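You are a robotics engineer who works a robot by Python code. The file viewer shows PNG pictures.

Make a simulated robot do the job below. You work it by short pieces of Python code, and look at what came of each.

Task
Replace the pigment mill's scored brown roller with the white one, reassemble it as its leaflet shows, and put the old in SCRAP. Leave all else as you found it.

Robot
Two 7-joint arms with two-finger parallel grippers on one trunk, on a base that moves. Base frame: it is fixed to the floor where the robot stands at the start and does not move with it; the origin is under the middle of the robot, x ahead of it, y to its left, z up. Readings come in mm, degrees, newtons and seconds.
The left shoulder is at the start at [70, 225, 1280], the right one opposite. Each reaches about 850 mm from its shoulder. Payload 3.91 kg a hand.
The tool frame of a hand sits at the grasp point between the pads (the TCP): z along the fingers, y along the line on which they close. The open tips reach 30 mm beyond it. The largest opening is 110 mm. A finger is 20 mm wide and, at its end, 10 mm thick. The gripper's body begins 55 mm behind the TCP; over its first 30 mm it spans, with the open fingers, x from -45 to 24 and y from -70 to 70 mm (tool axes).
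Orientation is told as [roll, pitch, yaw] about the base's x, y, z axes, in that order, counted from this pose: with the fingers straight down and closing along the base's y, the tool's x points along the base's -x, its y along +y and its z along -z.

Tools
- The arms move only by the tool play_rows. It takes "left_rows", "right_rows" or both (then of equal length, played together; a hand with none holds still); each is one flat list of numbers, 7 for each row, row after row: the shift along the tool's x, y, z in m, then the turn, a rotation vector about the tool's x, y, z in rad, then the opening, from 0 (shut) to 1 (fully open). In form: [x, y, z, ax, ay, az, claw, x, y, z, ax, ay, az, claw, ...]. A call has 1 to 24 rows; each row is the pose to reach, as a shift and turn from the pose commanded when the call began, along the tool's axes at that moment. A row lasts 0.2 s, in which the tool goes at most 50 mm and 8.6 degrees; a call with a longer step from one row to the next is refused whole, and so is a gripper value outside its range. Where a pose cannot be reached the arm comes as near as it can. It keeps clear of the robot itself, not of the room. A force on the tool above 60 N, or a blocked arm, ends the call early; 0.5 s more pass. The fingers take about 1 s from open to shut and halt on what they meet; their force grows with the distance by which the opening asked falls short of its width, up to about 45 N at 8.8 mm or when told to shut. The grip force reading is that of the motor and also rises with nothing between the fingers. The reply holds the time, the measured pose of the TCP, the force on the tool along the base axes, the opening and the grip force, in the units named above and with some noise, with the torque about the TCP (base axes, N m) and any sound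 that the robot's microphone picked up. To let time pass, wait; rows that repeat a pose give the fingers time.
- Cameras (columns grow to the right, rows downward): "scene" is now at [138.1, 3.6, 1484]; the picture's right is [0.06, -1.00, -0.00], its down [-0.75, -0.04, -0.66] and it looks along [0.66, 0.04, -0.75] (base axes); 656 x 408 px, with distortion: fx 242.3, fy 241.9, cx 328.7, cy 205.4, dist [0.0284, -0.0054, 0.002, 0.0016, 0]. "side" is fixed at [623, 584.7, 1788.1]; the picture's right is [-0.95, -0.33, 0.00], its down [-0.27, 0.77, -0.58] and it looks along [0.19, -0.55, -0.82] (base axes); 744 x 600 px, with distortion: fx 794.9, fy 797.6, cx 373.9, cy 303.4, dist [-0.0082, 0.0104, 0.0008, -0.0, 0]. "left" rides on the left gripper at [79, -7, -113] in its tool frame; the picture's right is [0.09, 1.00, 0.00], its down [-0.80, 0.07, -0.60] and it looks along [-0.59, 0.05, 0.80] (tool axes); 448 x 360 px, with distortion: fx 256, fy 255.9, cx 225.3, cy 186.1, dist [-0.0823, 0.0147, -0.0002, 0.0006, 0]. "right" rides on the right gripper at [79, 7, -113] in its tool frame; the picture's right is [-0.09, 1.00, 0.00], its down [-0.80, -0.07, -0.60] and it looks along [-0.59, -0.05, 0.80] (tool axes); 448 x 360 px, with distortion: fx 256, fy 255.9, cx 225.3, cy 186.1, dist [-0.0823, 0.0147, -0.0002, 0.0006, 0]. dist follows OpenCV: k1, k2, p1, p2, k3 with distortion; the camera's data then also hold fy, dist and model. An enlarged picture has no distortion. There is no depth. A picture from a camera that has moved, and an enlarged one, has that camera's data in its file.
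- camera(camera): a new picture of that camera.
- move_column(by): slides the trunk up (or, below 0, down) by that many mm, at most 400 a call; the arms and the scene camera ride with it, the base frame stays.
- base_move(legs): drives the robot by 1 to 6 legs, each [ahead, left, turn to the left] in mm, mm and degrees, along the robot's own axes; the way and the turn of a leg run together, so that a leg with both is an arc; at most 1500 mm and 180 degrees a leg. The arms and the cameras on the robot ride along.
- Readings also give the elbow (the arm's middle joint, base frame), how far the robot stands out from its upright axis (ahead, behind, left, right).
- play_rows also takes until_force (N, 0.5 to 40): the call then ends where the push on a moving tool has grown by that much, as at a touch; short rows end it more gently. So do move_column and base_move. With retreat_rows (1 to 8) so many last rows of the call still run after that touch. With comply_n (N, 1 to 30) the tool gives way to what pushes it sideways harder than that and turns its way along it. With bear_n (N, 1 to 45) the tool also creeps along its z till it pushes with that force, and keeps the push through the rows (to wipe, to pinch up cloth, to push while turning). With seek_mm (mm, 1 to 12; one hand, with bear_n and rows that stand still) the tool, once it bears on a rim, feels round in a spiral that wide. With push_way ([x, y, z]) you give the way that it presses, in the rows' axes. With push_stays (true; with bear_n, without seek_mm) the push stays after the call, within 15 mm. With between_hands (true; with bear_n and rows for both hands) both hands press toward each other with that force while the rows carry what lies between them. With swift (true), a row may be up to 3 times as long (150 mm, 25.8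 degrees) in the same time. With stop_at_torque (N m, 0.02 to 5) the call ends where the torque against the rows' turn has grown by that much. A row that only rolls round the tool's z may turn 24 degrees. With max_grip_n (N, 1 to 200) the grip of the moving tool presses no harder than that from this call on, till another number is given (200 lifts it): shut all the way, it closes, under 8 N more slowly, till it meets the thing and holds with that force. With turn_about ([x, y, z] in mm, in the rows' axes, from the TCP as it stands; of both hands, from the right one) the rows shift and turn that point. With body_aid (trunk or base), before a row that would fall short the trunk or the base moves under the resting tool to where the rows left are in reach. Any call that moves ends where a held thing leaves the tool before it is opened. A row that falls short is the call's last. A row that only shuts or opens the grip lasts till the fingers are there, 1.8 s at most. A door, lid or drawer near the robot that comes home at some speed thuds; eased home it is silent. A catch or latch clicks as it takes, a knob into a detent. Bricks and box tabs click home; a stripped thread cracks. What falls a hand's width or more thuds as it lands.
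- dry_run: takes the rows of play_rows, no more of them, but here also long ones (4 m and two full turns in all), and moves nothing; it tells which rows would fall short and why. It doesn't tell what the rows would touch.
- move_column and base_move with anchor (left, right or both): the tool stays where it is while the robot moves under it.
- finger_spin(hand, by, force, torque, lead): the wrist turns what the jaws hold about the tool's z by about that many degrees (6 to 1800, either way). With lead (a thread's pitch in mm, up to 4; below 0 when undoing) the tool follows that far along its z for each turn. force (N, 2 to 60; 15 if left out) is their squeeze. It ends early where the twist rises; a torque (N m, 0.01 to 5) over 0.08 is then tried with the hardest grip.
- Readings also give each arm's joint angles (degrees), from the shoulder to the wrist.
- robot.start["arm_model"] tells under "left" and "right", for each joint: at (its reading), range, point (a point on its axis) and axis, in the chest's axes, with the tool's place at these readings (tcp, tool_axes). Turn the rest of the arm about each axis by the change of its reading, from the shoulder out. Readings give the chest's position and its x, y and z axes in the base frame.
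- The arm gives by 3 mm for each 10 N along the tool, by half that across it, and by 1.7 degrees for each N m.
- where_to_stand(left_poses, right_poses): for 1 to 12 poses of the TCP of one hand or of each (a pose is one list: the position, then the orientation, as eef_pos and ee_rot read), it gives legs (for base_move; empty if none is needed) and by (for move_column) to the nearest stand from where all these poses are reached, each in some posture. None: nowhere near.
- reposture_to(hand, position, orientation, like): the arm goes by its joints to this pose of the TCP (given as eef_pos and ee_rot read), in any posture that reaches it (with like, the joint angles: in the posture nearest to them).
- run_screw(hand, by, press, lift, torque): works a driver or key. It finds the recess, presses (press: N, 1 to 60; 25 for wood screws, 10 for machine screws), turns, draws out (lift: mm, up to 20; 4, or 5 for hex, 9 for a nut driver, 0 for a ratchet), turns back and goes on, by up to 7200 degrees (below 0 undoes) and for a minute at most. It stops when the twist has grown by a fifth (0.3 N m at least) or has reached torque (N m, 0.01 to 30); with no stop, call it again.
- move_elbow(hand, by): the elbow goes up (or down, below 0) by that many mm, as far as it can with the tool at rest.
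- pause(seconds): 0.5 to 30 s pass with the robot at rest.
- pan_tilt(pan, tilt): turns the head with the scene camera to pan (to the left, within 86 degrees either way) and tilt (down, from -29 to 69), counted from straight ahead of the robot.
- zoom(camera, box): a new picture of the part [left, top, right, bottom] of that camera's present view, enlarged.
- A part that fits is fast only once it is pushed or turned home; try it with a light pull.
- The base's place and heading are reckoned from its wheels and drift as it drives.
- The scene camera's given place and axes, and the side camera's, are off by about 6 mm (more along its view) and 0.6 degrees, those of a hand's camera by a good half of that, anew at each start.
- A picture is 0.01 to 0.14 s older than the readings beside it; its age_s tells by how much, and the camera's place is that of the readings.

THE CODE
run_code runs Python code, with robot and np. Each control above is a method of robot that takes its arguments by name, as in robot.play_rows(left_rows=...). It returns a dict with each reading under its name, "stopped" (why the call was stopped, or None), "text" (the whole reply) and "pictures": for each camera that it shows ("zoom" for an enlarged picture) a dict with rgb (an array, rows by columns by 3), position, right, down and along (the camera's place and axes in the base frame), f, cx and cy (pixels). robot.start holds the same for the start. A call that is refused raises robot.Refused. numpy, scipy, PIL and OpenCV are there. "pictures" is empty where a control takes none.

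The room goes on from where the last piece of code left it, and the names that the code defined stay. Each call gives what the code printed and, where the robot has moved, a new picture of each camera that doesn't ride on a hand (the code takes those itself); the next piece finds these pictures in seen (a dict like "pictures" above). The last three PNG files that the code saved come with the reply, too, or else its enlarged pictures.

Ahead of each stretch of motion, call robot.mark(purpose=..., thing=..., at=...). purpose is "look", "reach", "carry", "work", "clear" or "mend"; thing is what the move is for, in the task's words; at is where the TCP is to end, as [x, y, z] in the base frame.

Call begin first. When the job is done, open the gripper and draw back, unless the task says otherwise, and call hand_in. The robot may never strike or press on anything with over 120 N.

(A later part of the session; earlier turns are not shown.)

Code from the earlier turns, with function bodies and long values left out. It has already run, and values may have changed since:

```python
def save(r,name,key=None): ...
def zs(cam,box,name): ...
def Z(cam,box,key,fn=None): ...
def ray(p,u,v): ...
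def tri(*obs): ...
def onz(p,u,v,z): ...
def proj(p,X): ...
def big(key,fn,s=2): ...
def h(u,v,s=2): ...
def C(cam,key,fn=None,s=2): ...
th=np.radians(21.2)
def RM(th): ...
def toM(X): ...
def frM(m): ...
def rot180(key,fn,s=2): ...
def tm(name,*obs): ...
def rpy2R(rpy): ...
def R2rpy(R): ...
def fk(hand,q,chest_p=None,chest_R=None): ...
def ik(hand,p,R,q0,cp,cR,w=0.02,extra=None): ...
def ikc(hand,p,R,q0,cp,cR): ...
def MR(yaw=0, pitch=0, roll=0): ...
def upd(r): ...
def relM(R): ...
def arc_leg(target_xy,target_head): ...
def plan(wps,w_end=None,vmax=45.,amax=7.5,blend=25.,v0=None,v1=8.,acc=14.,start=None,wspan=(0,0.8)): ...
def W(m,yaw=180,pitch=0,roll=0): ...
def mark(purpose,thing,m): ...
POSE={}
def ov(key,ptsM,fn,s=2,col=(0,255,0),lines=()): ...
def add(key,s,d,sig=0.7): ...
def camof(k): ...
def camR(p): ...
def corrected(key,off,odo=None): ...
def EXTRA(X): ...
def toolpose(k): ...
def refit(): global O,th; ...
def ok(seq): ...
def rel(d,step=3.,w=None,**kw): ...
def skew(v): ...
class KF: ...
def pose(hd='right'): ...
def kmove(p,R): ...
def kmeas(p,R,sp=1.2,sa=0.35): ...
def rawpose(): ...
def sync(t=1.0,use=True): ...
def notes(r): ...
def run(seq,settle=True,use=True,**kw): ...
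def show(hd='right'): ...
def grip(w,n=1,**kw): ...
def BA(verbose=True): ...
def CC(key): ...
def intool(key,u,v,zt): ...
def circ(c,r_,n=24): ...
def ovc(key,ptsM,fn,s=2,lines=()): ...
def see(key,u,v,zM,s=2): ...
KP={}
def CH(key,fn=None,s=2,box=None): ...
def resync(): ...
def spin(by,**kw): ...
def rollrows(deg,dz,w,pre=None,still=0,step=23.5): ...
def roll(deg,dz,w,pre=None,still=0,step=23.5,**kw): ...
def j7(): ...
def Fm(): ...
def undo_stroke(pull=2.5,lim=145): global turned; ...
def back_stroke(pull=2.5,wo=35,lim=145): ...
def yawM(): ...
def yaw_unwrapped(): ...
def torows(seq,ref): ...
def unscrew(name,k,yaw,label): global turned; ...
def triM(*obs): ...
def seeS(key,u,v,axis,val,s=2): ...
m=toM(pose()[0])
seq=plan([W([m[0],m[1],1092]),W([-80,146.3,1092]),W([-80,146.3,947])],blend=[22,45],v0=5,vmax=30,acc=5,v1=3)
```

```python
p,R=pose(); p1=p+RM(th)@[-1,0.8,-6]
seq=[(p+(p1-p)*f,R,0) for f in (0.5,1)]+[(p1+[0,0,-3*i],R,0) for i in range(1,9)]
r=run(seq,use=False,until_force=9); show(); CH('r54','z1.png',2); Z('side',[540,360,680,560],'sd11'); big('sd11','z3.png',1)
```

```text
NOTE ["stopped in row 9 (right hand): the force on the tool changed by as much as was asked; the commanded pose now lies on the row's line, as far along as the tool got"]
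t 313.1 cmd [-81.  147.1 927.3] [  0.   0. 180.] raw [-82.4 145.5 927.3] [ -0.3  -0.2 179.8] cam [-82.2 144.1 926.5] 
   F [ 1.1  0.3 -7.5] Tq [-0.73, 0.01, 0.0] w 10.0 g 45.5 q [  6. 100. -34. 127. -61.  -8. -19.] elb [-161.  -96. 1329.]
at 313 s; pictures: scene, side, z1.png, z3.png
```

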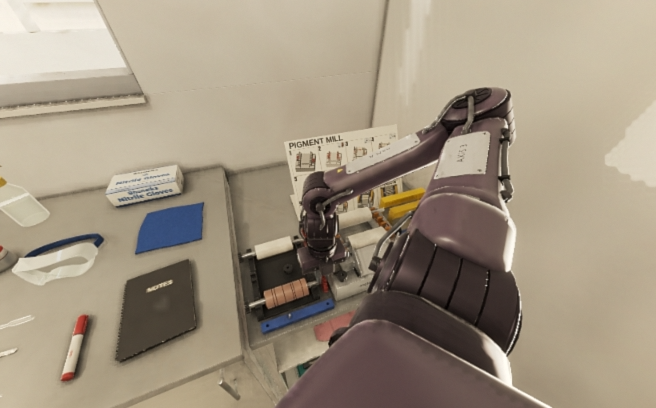

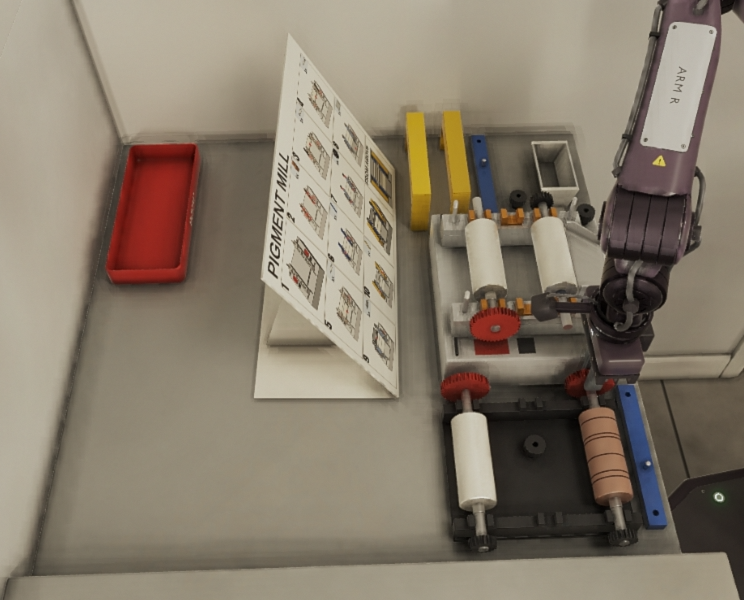

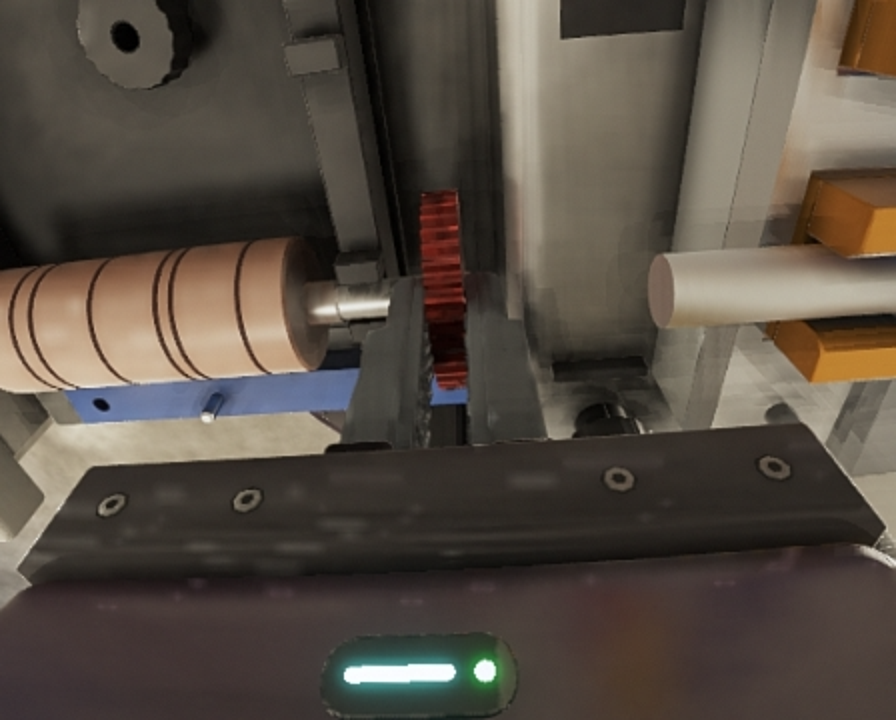

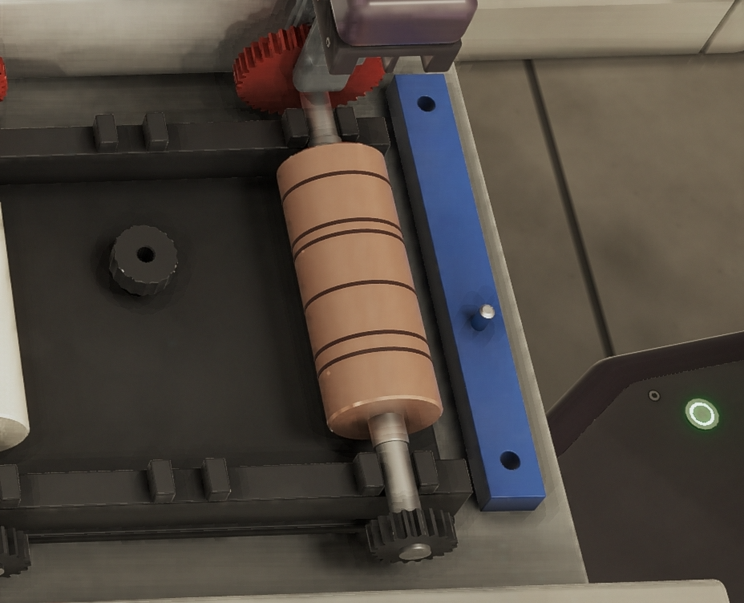

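```python
p,R=pose(); p1=p+RM(th)@[0.3,1.2,-2.4]
r=run([(p+(p1-p)*f,R,0) for f in (0.35,0.7,1,1,1)],use=False); show(); print(Fm())
```

```text
t 314.2 cmd [-80.7 148.3 924.9] [  0.   0. 180.] raw [-82.3 146.6 927. ] [ -0.3  -0.2 179.8] cam [-81.  147.3 927.5] 
   F [-0.9 -2.9  0.2] Tq [-0.56, 0.06, -0.01] w 10.0 g 45.0 q [  6.  99. -33. 126. -62.  -8. -19.] elb [-162.  -97. 1326.]
[-0.1 -2.2 -0.7]
at 314 s; pictures: scene, side
```

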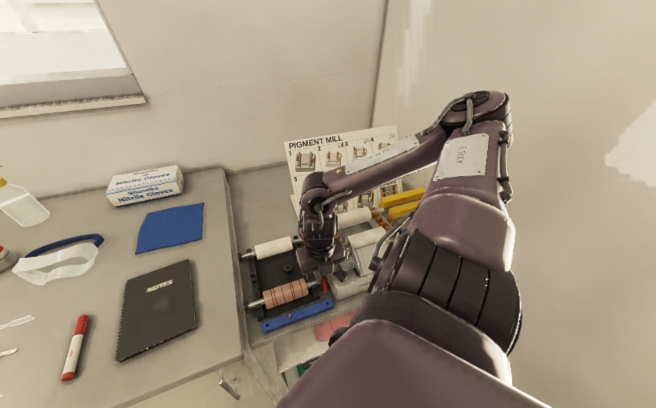

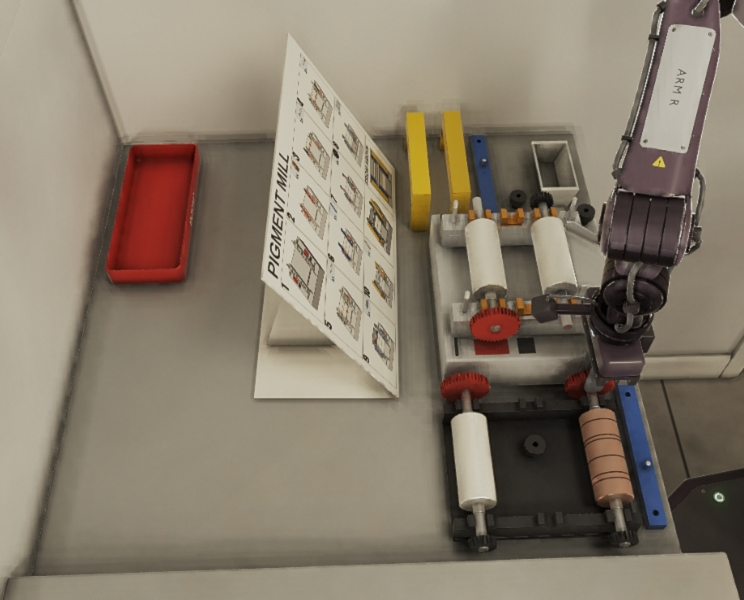

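```python
m=toM(pose()[0]); mark('clear','scored brown roller',m+[0,0,45]); grip(21); show()
tl=12; ax=np.array([np.sin(np.radians(tl)),0,np.cos(np.radians(tl))])
A0=np.array([80,147,887.5])
seq=plan([W([m[0],147.5,990]),W(A0+ax*108,180,tl),W(A0+ax*76,180,tl)],blend=[25,20],v1=4,w_end=22)
if ok(seq):
    mark('reach','white roller',A0+ax*39.5); r=run(seq); show(); CH('r55','z1.png',3); CH('r55z','z2.png',2,box=[140,70,300,198]); Z('side',[420,340,680,570],'sd12'); big('sd12','z3.png',2)
```

```text
meanF [ 0.5  0.7 -2.7]
t 315.9 cmd [-81.1 147.7 927.2] [  -0.   -0. -180.] raw [-83.2 145.6 928.2] [ -0.2  -0.2 179.7] cam [-81.7 144.5 928.2] 
   F [-0.5 -0.7  0.7] Tq [-0.03, -0.01, 0.0] w 20.6 g 0.0 q [  6. 100. -33. 127. -62.  -8. -19.] elb [-160.  -97. 1327.]
t 318.5 cmd [ 96.  147.3 961. ] [  -0.  -12. -180.] raw [ 95.8 148.9 959.4] [  -0.3  -11.9 -179.9] cam [ 97.5 148.4 960. ] 
   F [ 0.  -0.5  1.1] Tq [0.02, 0.03, -0.03] w 21.7 g 0.0 q [-54. 124.  16.  80. -57.  36. -34.] elb [ -87.   30. 1371.]
at 318 s; pictures: scene, side, z1.png, z2.png, z3.png
```

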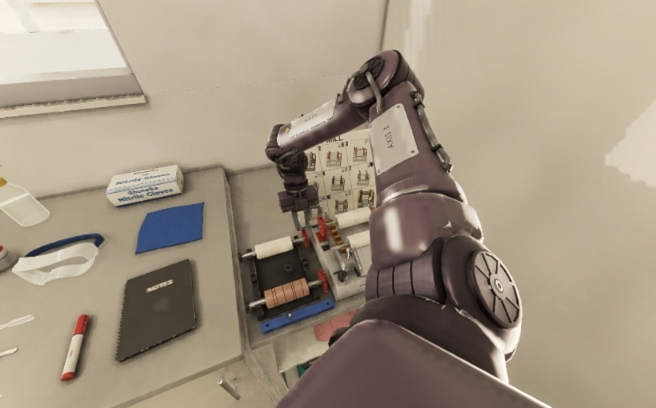

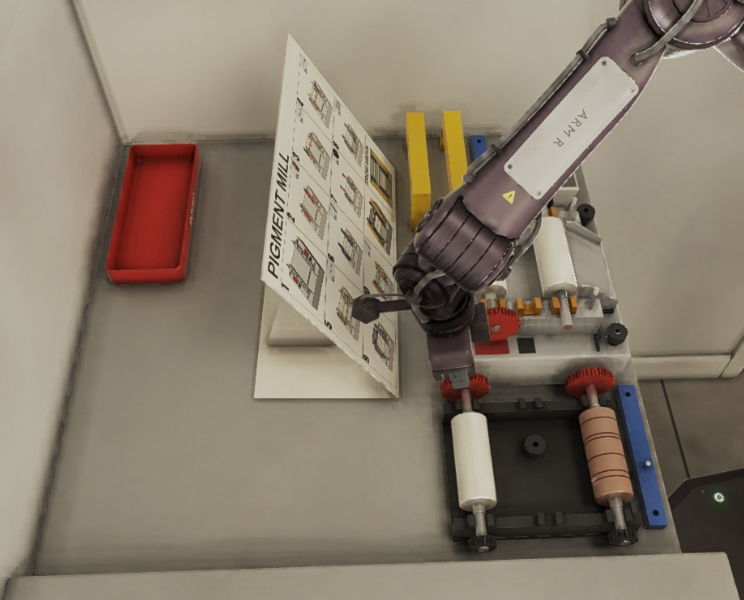

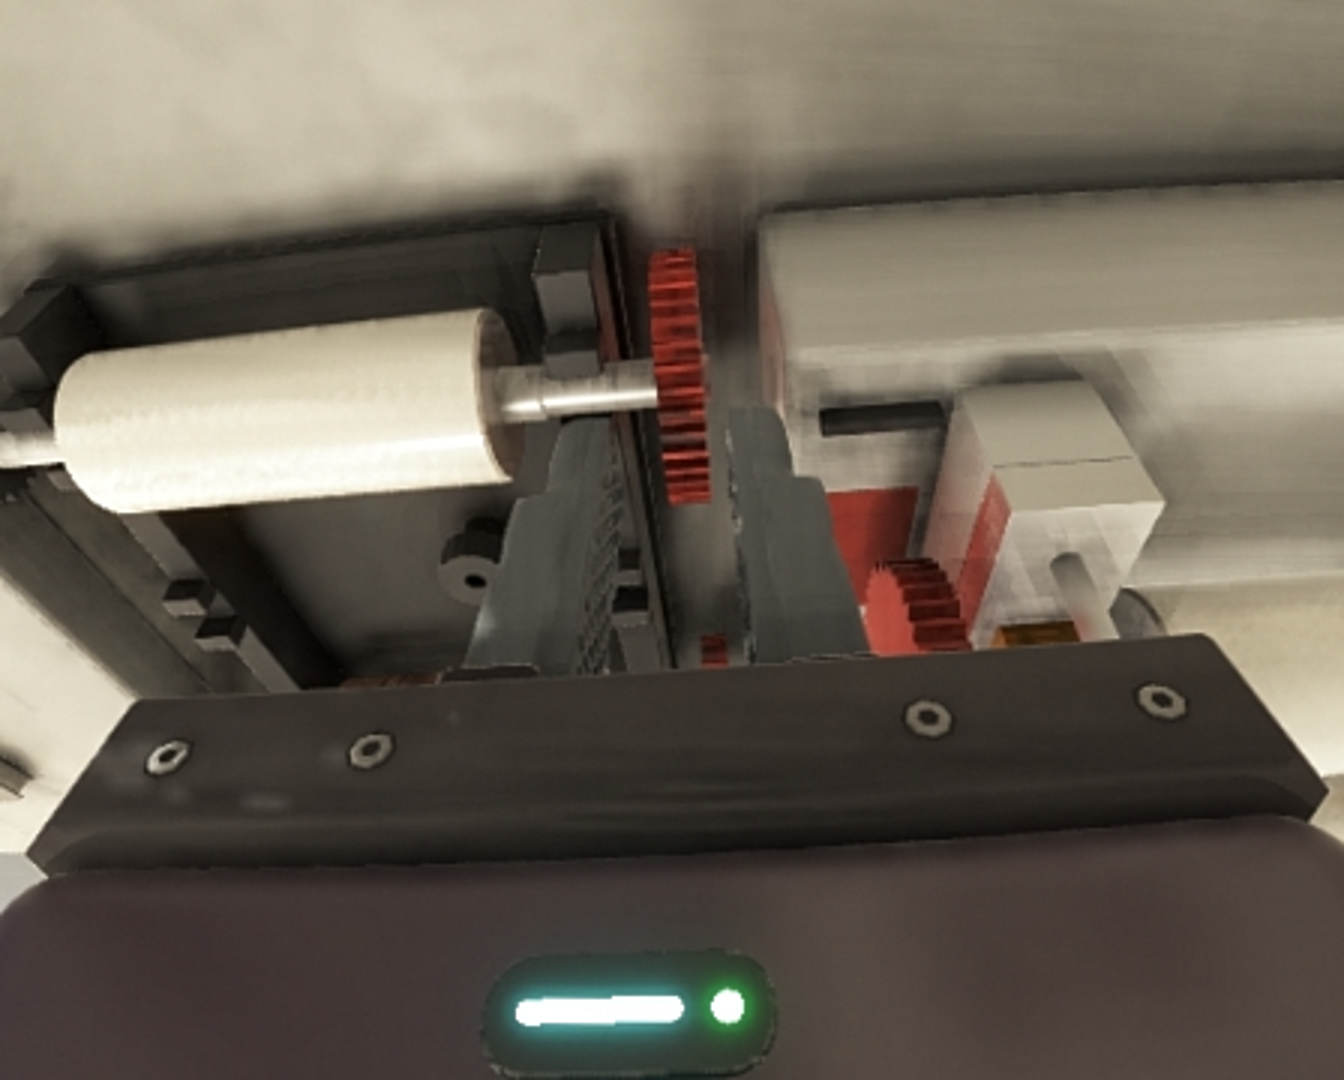

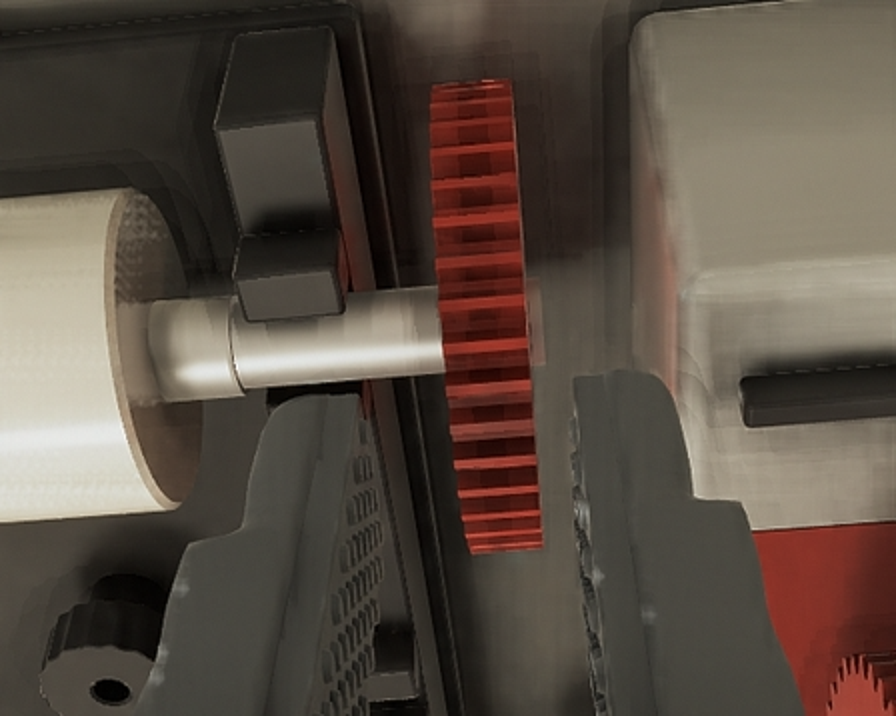

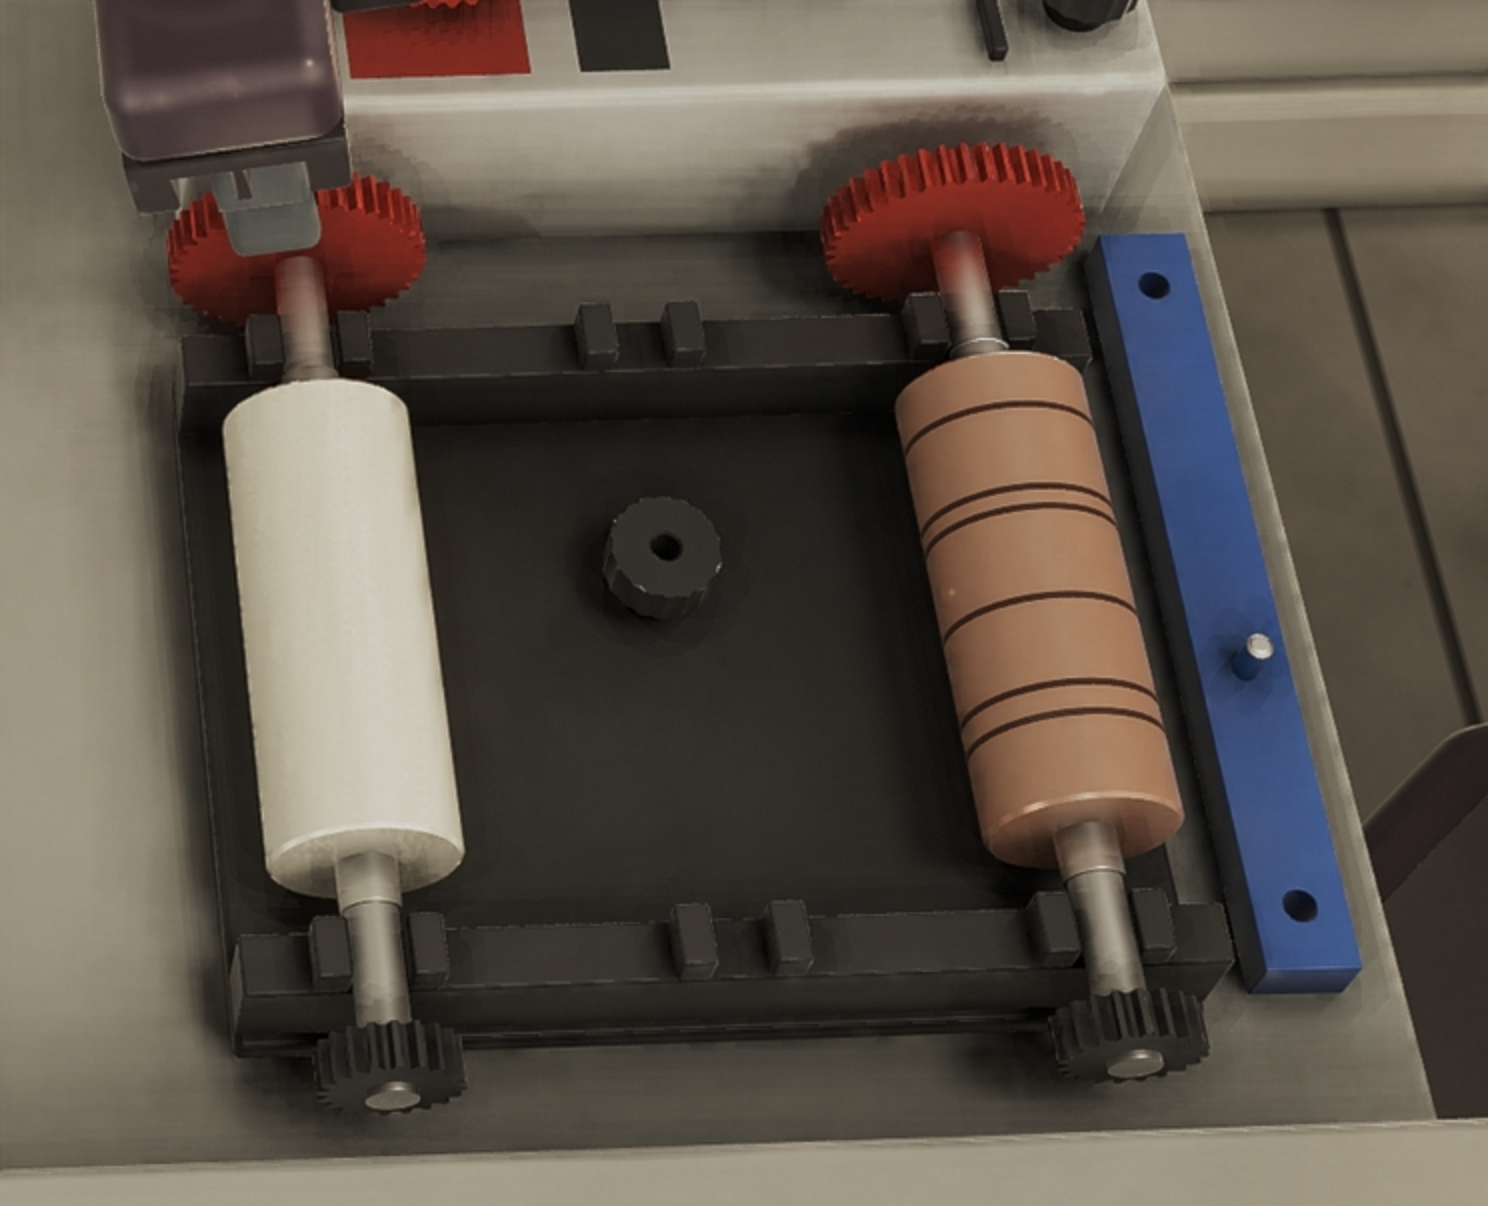

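```python
def gear_in_tool(key,top,bot,eL,eR,Rg=31.3):
    p0,R_=POSE[key]; cc=CC(key)
    def tr(q): 
        c,d=ray(cc,*h(*q)); return R_.T@(c-p0),R_.T@d
    c,d1=tr(top); _,d2=tr(bot)
    a1=np.arctan2(d1[0],d1[2]);a2=np.arctan2(d2[0],d2[2]); am=(a1+a2)/2; D=Rg/np.sin(abs(a1-a2)/2)
    x=c[0]+D*np.sin(am); z=c[2]+D*np.cos(am)
    ys=[]
    for q in (eL,eR):
        _,d=tr(q); 
        # hit the gear's rim cylinder
        o=np.array([c[0]-x,c[2]-z]);dd=np.array([d[0],d[2]]); A=dd@dd;B=2*o@dd;C_=o@o-Rg**2; t=(-B-np.sqrt(B*B-4*A*C_))/(2*A); ys.append(c[1]+t*d[1])
    return np.array([x,np.mean(ys),z]),ys
g_old=gear_in_tool('r49z',(446,66),(485,532),(424,391),(504,385)); g_new=gear_in_tool('r55z',(472,81),(507,552),(447,398),(530,390)); print(g_old,g_new)
d=g_new[0]-g_old[0]+np.array([0.4,-1.0,36.6-0.7])   # wanted shift in tool axes
d[0]=g_new[0][0]*0.5+d[0]*0.5
p,R=pose(); tgt=p+R@d; print(d,toM(tgt))
mid=p+R@(d*[1,1,0.3])
run(plan([(mid,R),(tgt,R)],vmax=15,v1=3,blend=4)); show(); CH('r56','z1.png',3)
```

```text
(array([-0.2, -1.2, 77.9]), [np.float64(-6.04922671752662), np.float64(3.6378894741945373)]) (array([-1.5,  1.8, 74.2]), [np.float64(-3.1201521459015957), np.float64(6.737242567382226)])
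[-1.1  2.  32.2] [ 88.2 145.3 929.7]
t 319.3 cmd [ 88.3 145.2 929.6] [  -0.  -12. -180.] raw [ 88.4 145.9 929.5] [  -0.2  -12.  -179.9] cam [ 89.  144.3 929.1] 
   F [-0.5 -0.  -0.7] Tq [-0.01, 0.0, 0.0] w 21.6 g 0.0 q [-58. 123.  17.  80. -53.  34. -32.] elb [ -83.   31. 1359.]
at 319 s; pictures: scene, side, z1.png
```

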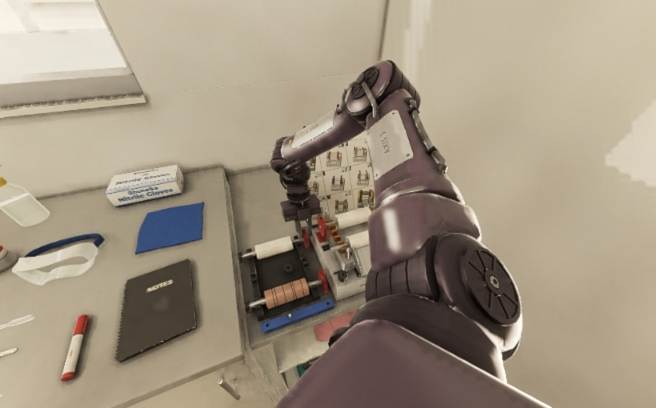

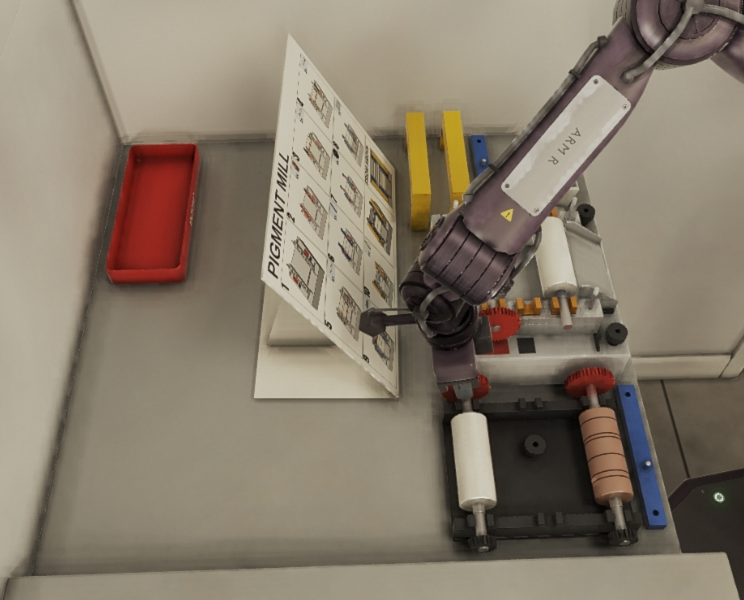

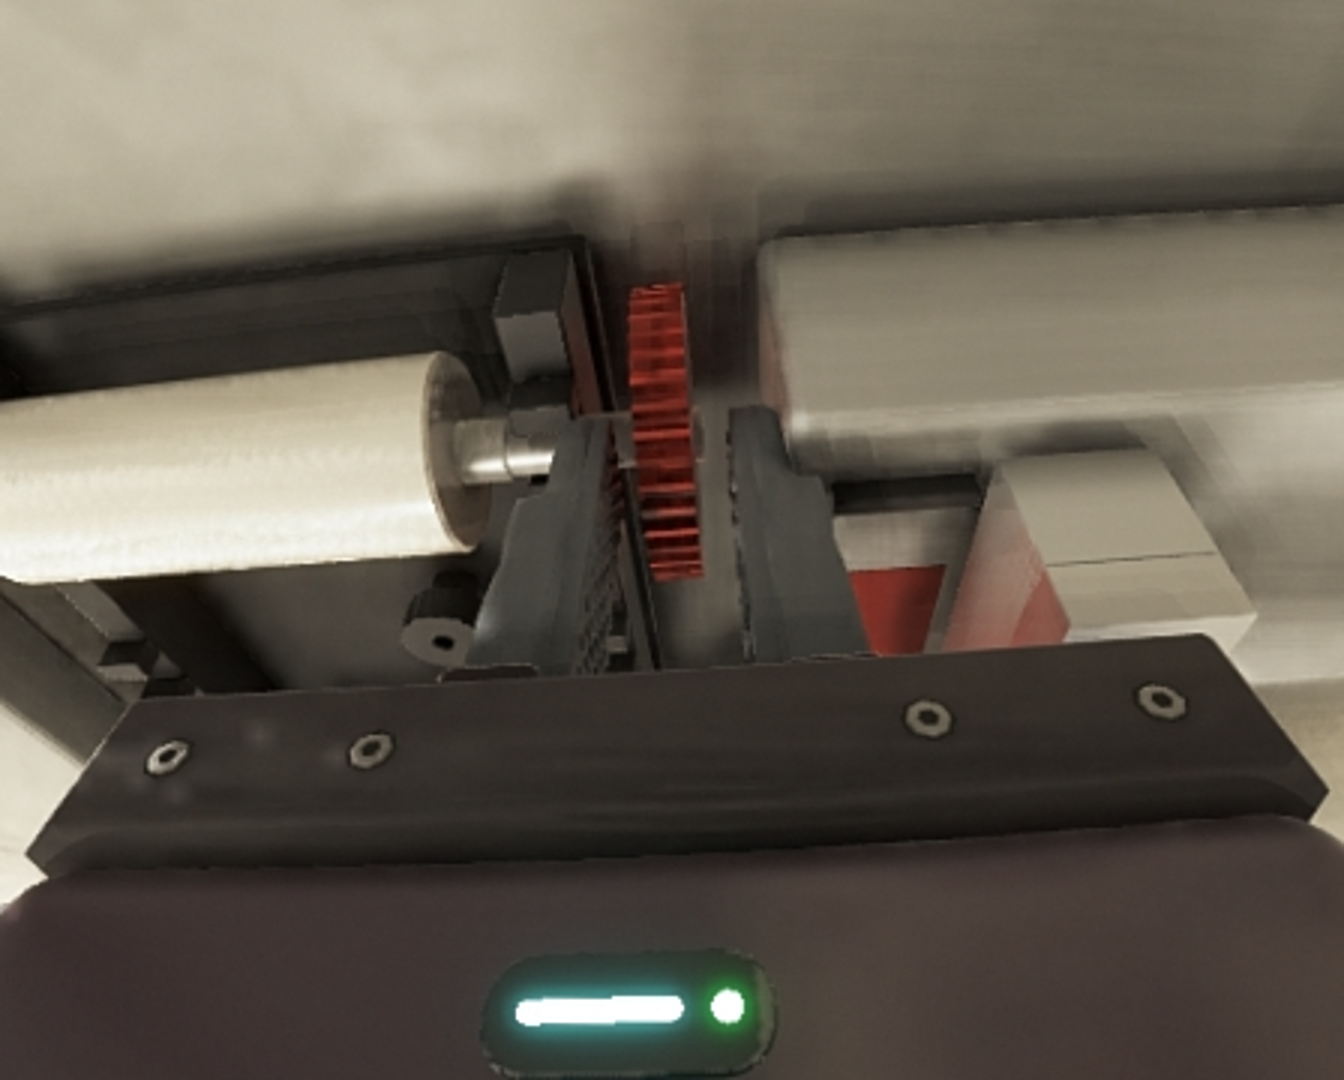

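```python
p,R=pose(); run([(p+R@[0,-0.2,1.8],R,16.)],settle=False); grip(0); show(); CH('r57','z1.png',3)
mark('carry','white roller',[0.4,-102,1001.5])
r=rel([1.5,0,14],step=2.5,until_force=16,use=False); show(); CH('r58','z2.png',2)
```

```text
meanF [-0.   0.5 -0.1]
t 320.8 cmd [ 87.9 145.7 927.2] [  -0.  -12. -180.] raw [ 87.5 147.5 926.1] [  -0.1  -12.2 -180. ] cam [ 88.4 146.4 925. ] 
   F [-1.   2.   0.3] Tq [-0.03, 0.03, -0.05] w 9.7 g 44.9 q [-59. 123.  17.  80. -53.  34. -32.] elb [ -85.   31. 1359.]
t 322.4 cmd [ 89.4 145.7 941.2] [  -0.  -12. -180.] raw [ 88.6 145.7 938.7] [  1.1 -12.1 179.8] cam [ 90.5 144.9 935.9] 
   F [-0.7  1.  -7.6] Tq [-0.67, -0.08, 0.07] w 9.7 g 44.6 q [-57. 124.  16.  81. -55.  34. -32.] elb [ -84.   32. 1364.]
at 322 s; pictures: scene, side, z1.png, z2.png
```

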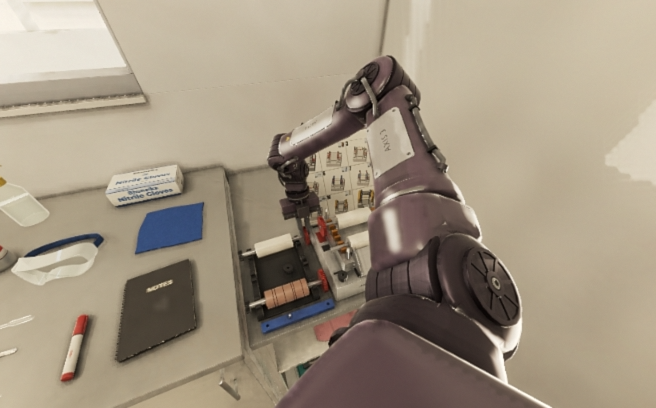

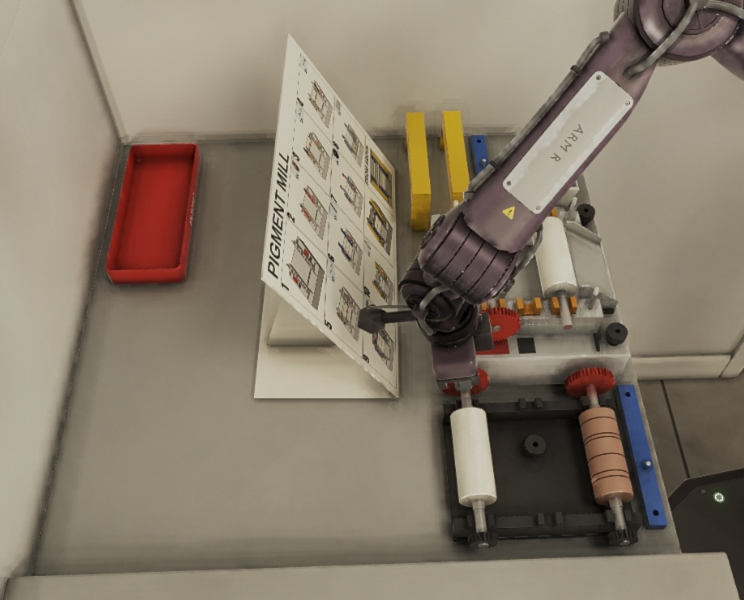

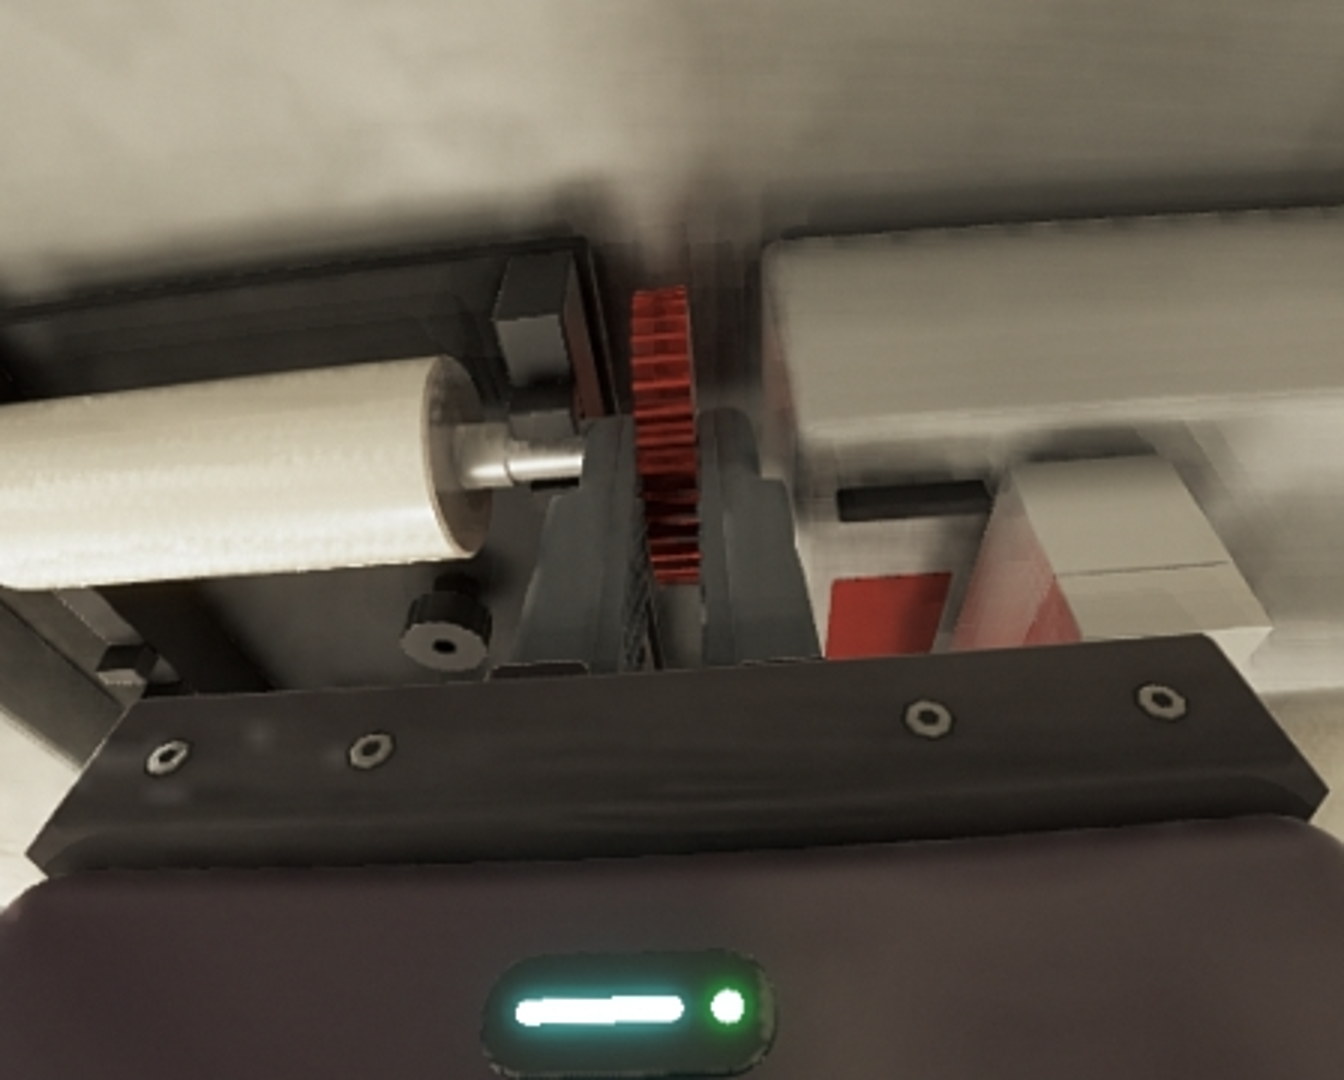

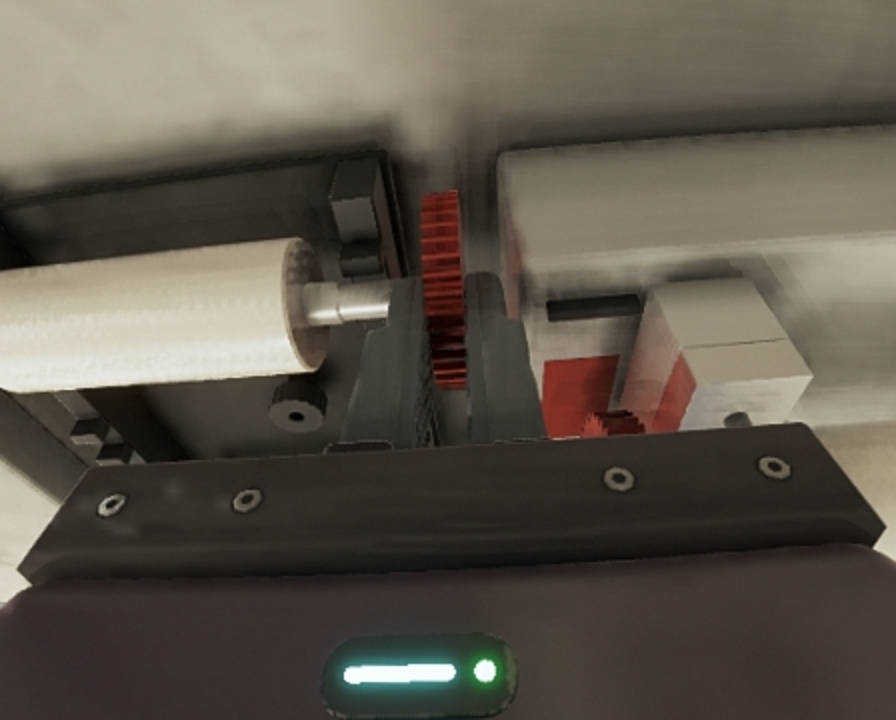

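```python
m=toM(pose()[0])
seq=plan([W([m[0],m[1]+2,1094],180,4),W([0.4,-102,1094]),W([0.4,-102,1024])],blend=[40,28],v0=6,vmax=30,acc=5,v1=3)
print(len(seq))
if ok(seq):
    r=run(seq,use=False); show(); CH('r59','z1.png',3); Z('side',[430,170,630,350],'sd13'); big('sd13','z3.png',2)
```

```text
22
t 327.9 cmd [   0.4 -102.  1024. ] [  0.   0. 180.] raw [  -1.  -101.2 1022.7] [   0.1   -0.1 -180. ] cam [   0.8 -102.7 1023.3] 
   F [ 0.1 -0.3 -8.1] Tq [-0.74, 0.0, 0.0] w 9.7 g 45.1 q [ 29. 127. -68. 104. -52.  24. -59.] elb [-261. -115. 1436.]
at 328 s; pictures: scene, side, z1.png, z3.png
```

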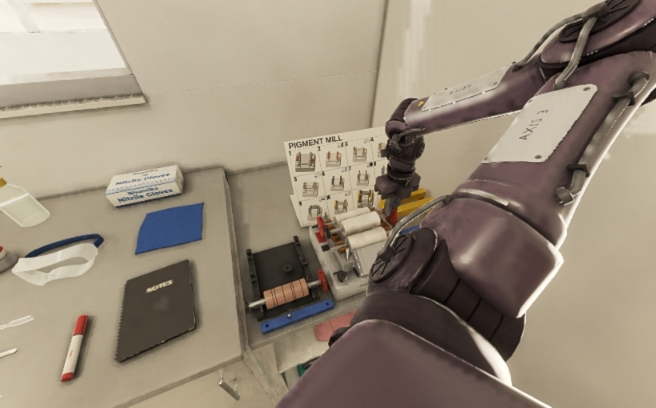

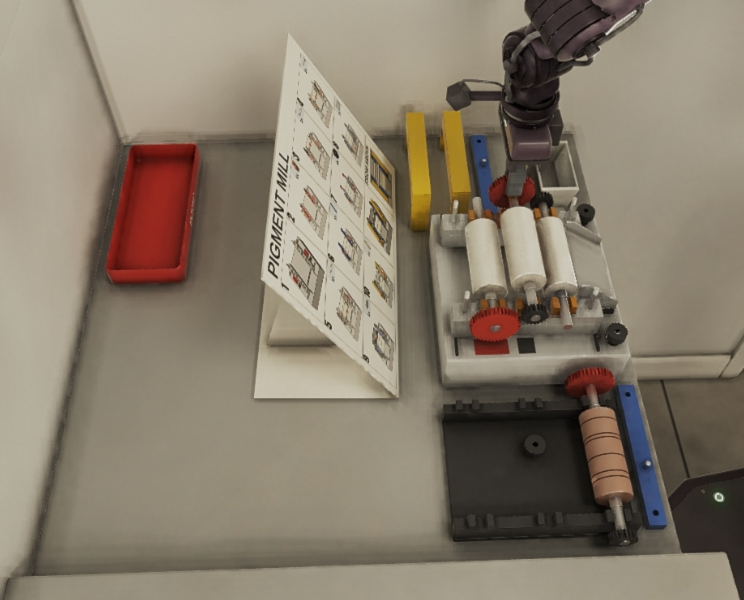

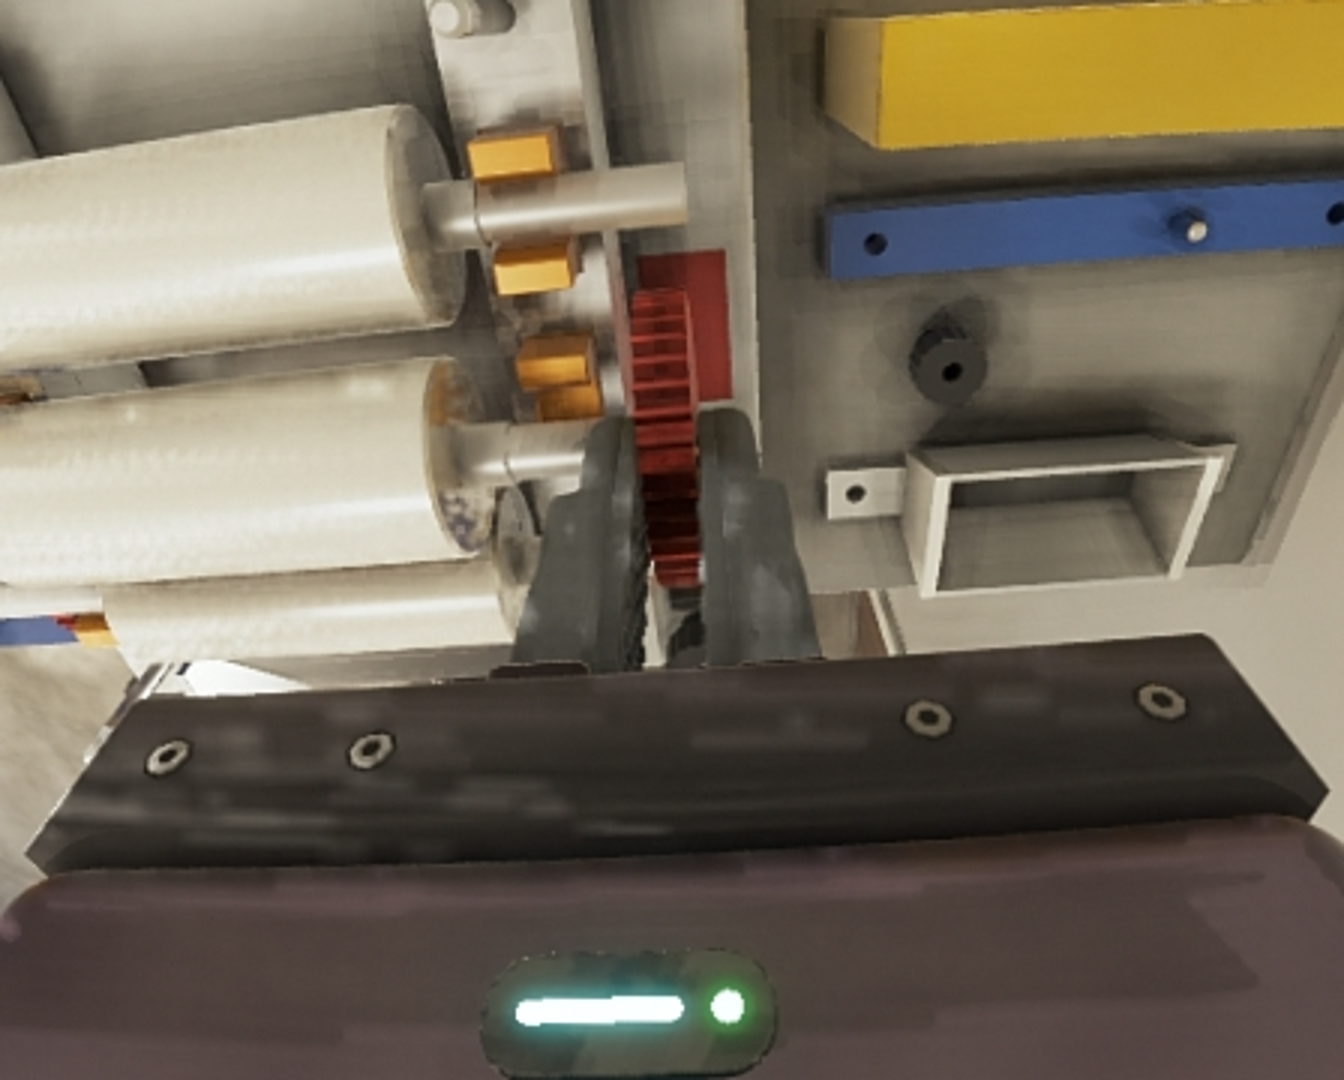

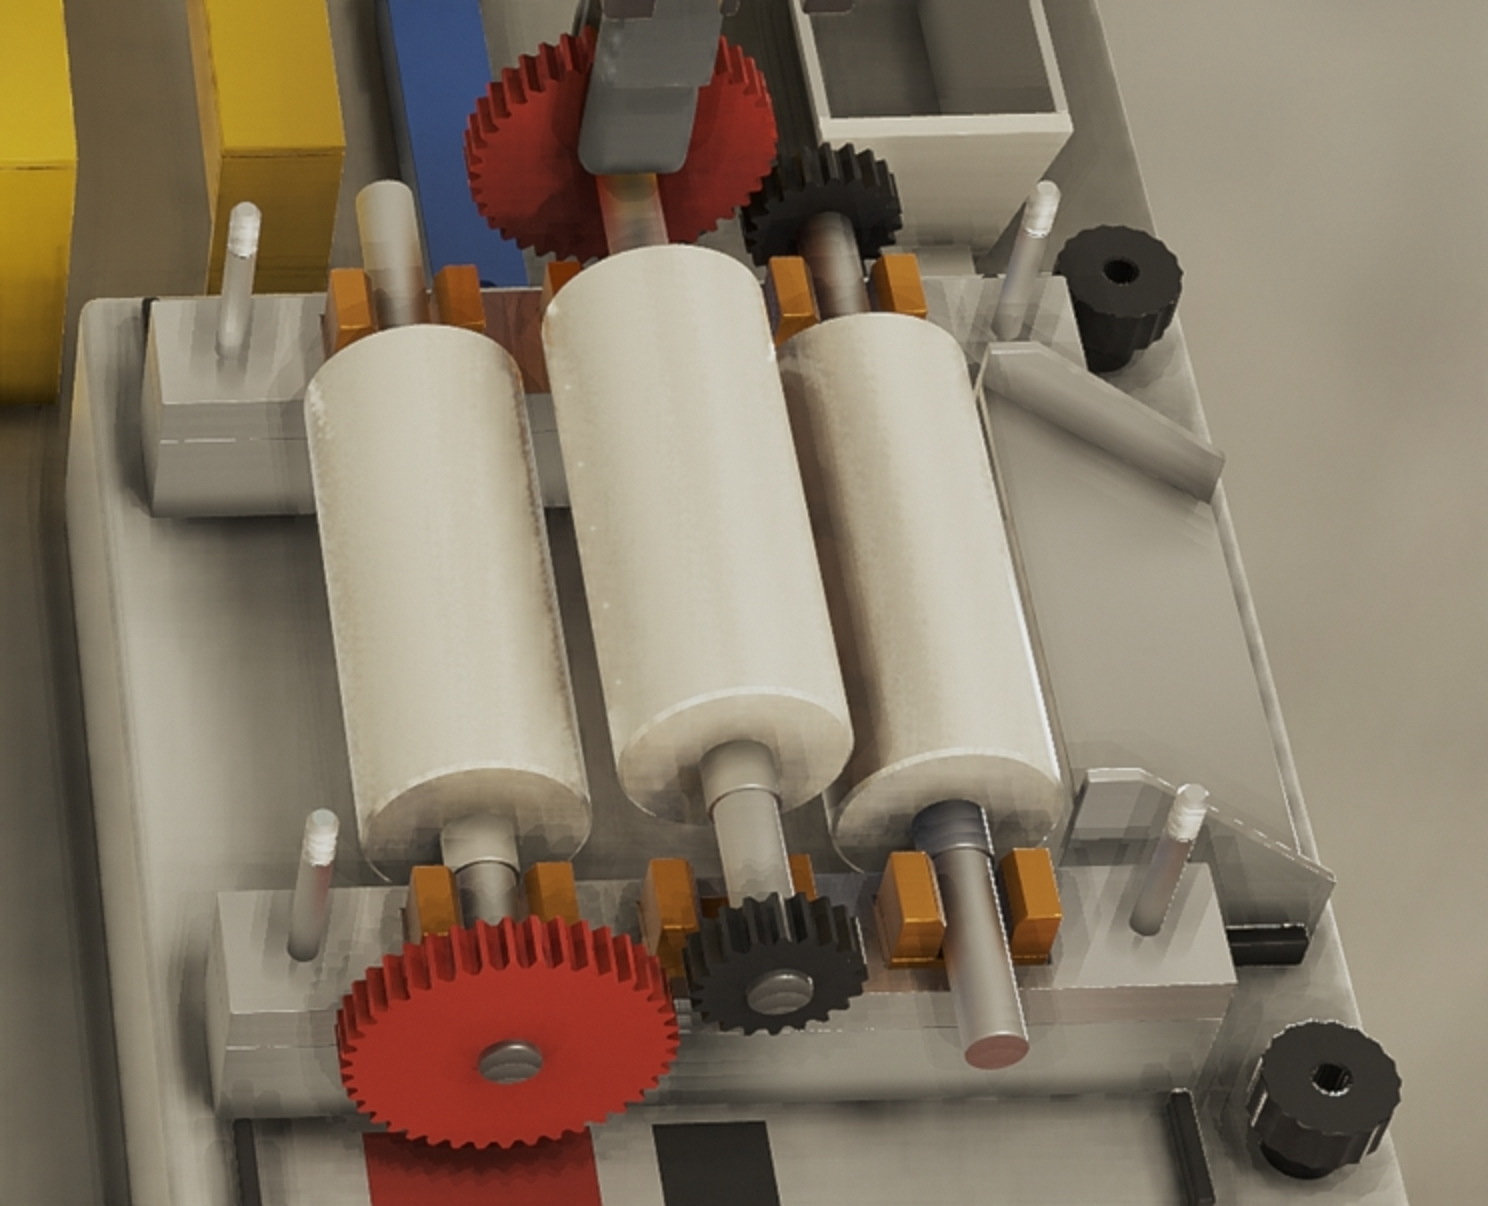

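```python
print('far end',seeS('sd13',780,994,1,109),'seat',seeS('sd8',753,1058,1,109))
print('red gear L/R edge',seeS('sd13',465,160,1,-100),seeS('sd13',777,137,1,-100),' old',seeS('sd8',452,228,1,-100))
for k,pts_ in [('r51',[(401,18,994.5),(443,180,968),(500,433,968),(686,182,962)]),('r59',[(444,16,994.5),(471,156,968),(521,388,968),(685,163,962)])]:
    print(k,toM(KP[k][0]),[see(k,u,v,z,3) for u,v,z in pts_])
```

```text
far end [ -0.9 109.  983. ] seat [  0.8 109.  962.1]
red gear L/R edge [  32.5 -100.   981.5] [ -30.9 -100.   985.8]  old [  32.9 -100.   961.1]
r51 [   0.4 -102.  1001. ] [array([ 80.6, -75. , 994.5]), array([ 57.3, -67.6, 968. ]), array([  8.9, -66.9, 968. ]), array([  51.7, -108.7,  962. ])]
r59 [   0.4 -102.  1024. ] [array([ 80.8, -74.5, 994.5]), array([ 57.7, -67.2, 968. ]), array([  8.5, -67.2, 968. ]), array([  51.4, -108.6,  962. ])]
at 328 s; pictures: none, as the robot has not moved
```

```python
p,R=pose(); R1=RM(np.radians(-0.4))@R; p1=p+RM(th)@[0,0.2,0]
seq=[(p1+[0,0,-2.5*i],R1,0) for i in range(1,12)]
r=run(seq,use=False,until_force=10); show(); CH('r60','z1.png',3); Z('side',[430,170,630,350],'sd14'); big('sd14','z3.png',2)
```

```text
NOTE ["stopped in row 11 (right hand): the force on the tool changed by as much as was asked; the commanded pose now lies on the row's line, as far along as the tool got"]
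t 330.8 cmd [   0.4 -101.8 1002. ] [  0.    0.  179.6] raw [  -0.4 -100.1 1002. ] [ -0.4   0.  179.7] cam [   0.7 -101.1 1001.2] 
   F [-0.6 -0.1 -5.5] Tq [-0.65, -0.03, 0.04] w 9.6 g 45.4 q [ 29. 125. -70. 103. -49.  22. -58.] elb [-252. -119. 1428.]
at 331 s; pictures: scene, side, z1.png, z3.png
```

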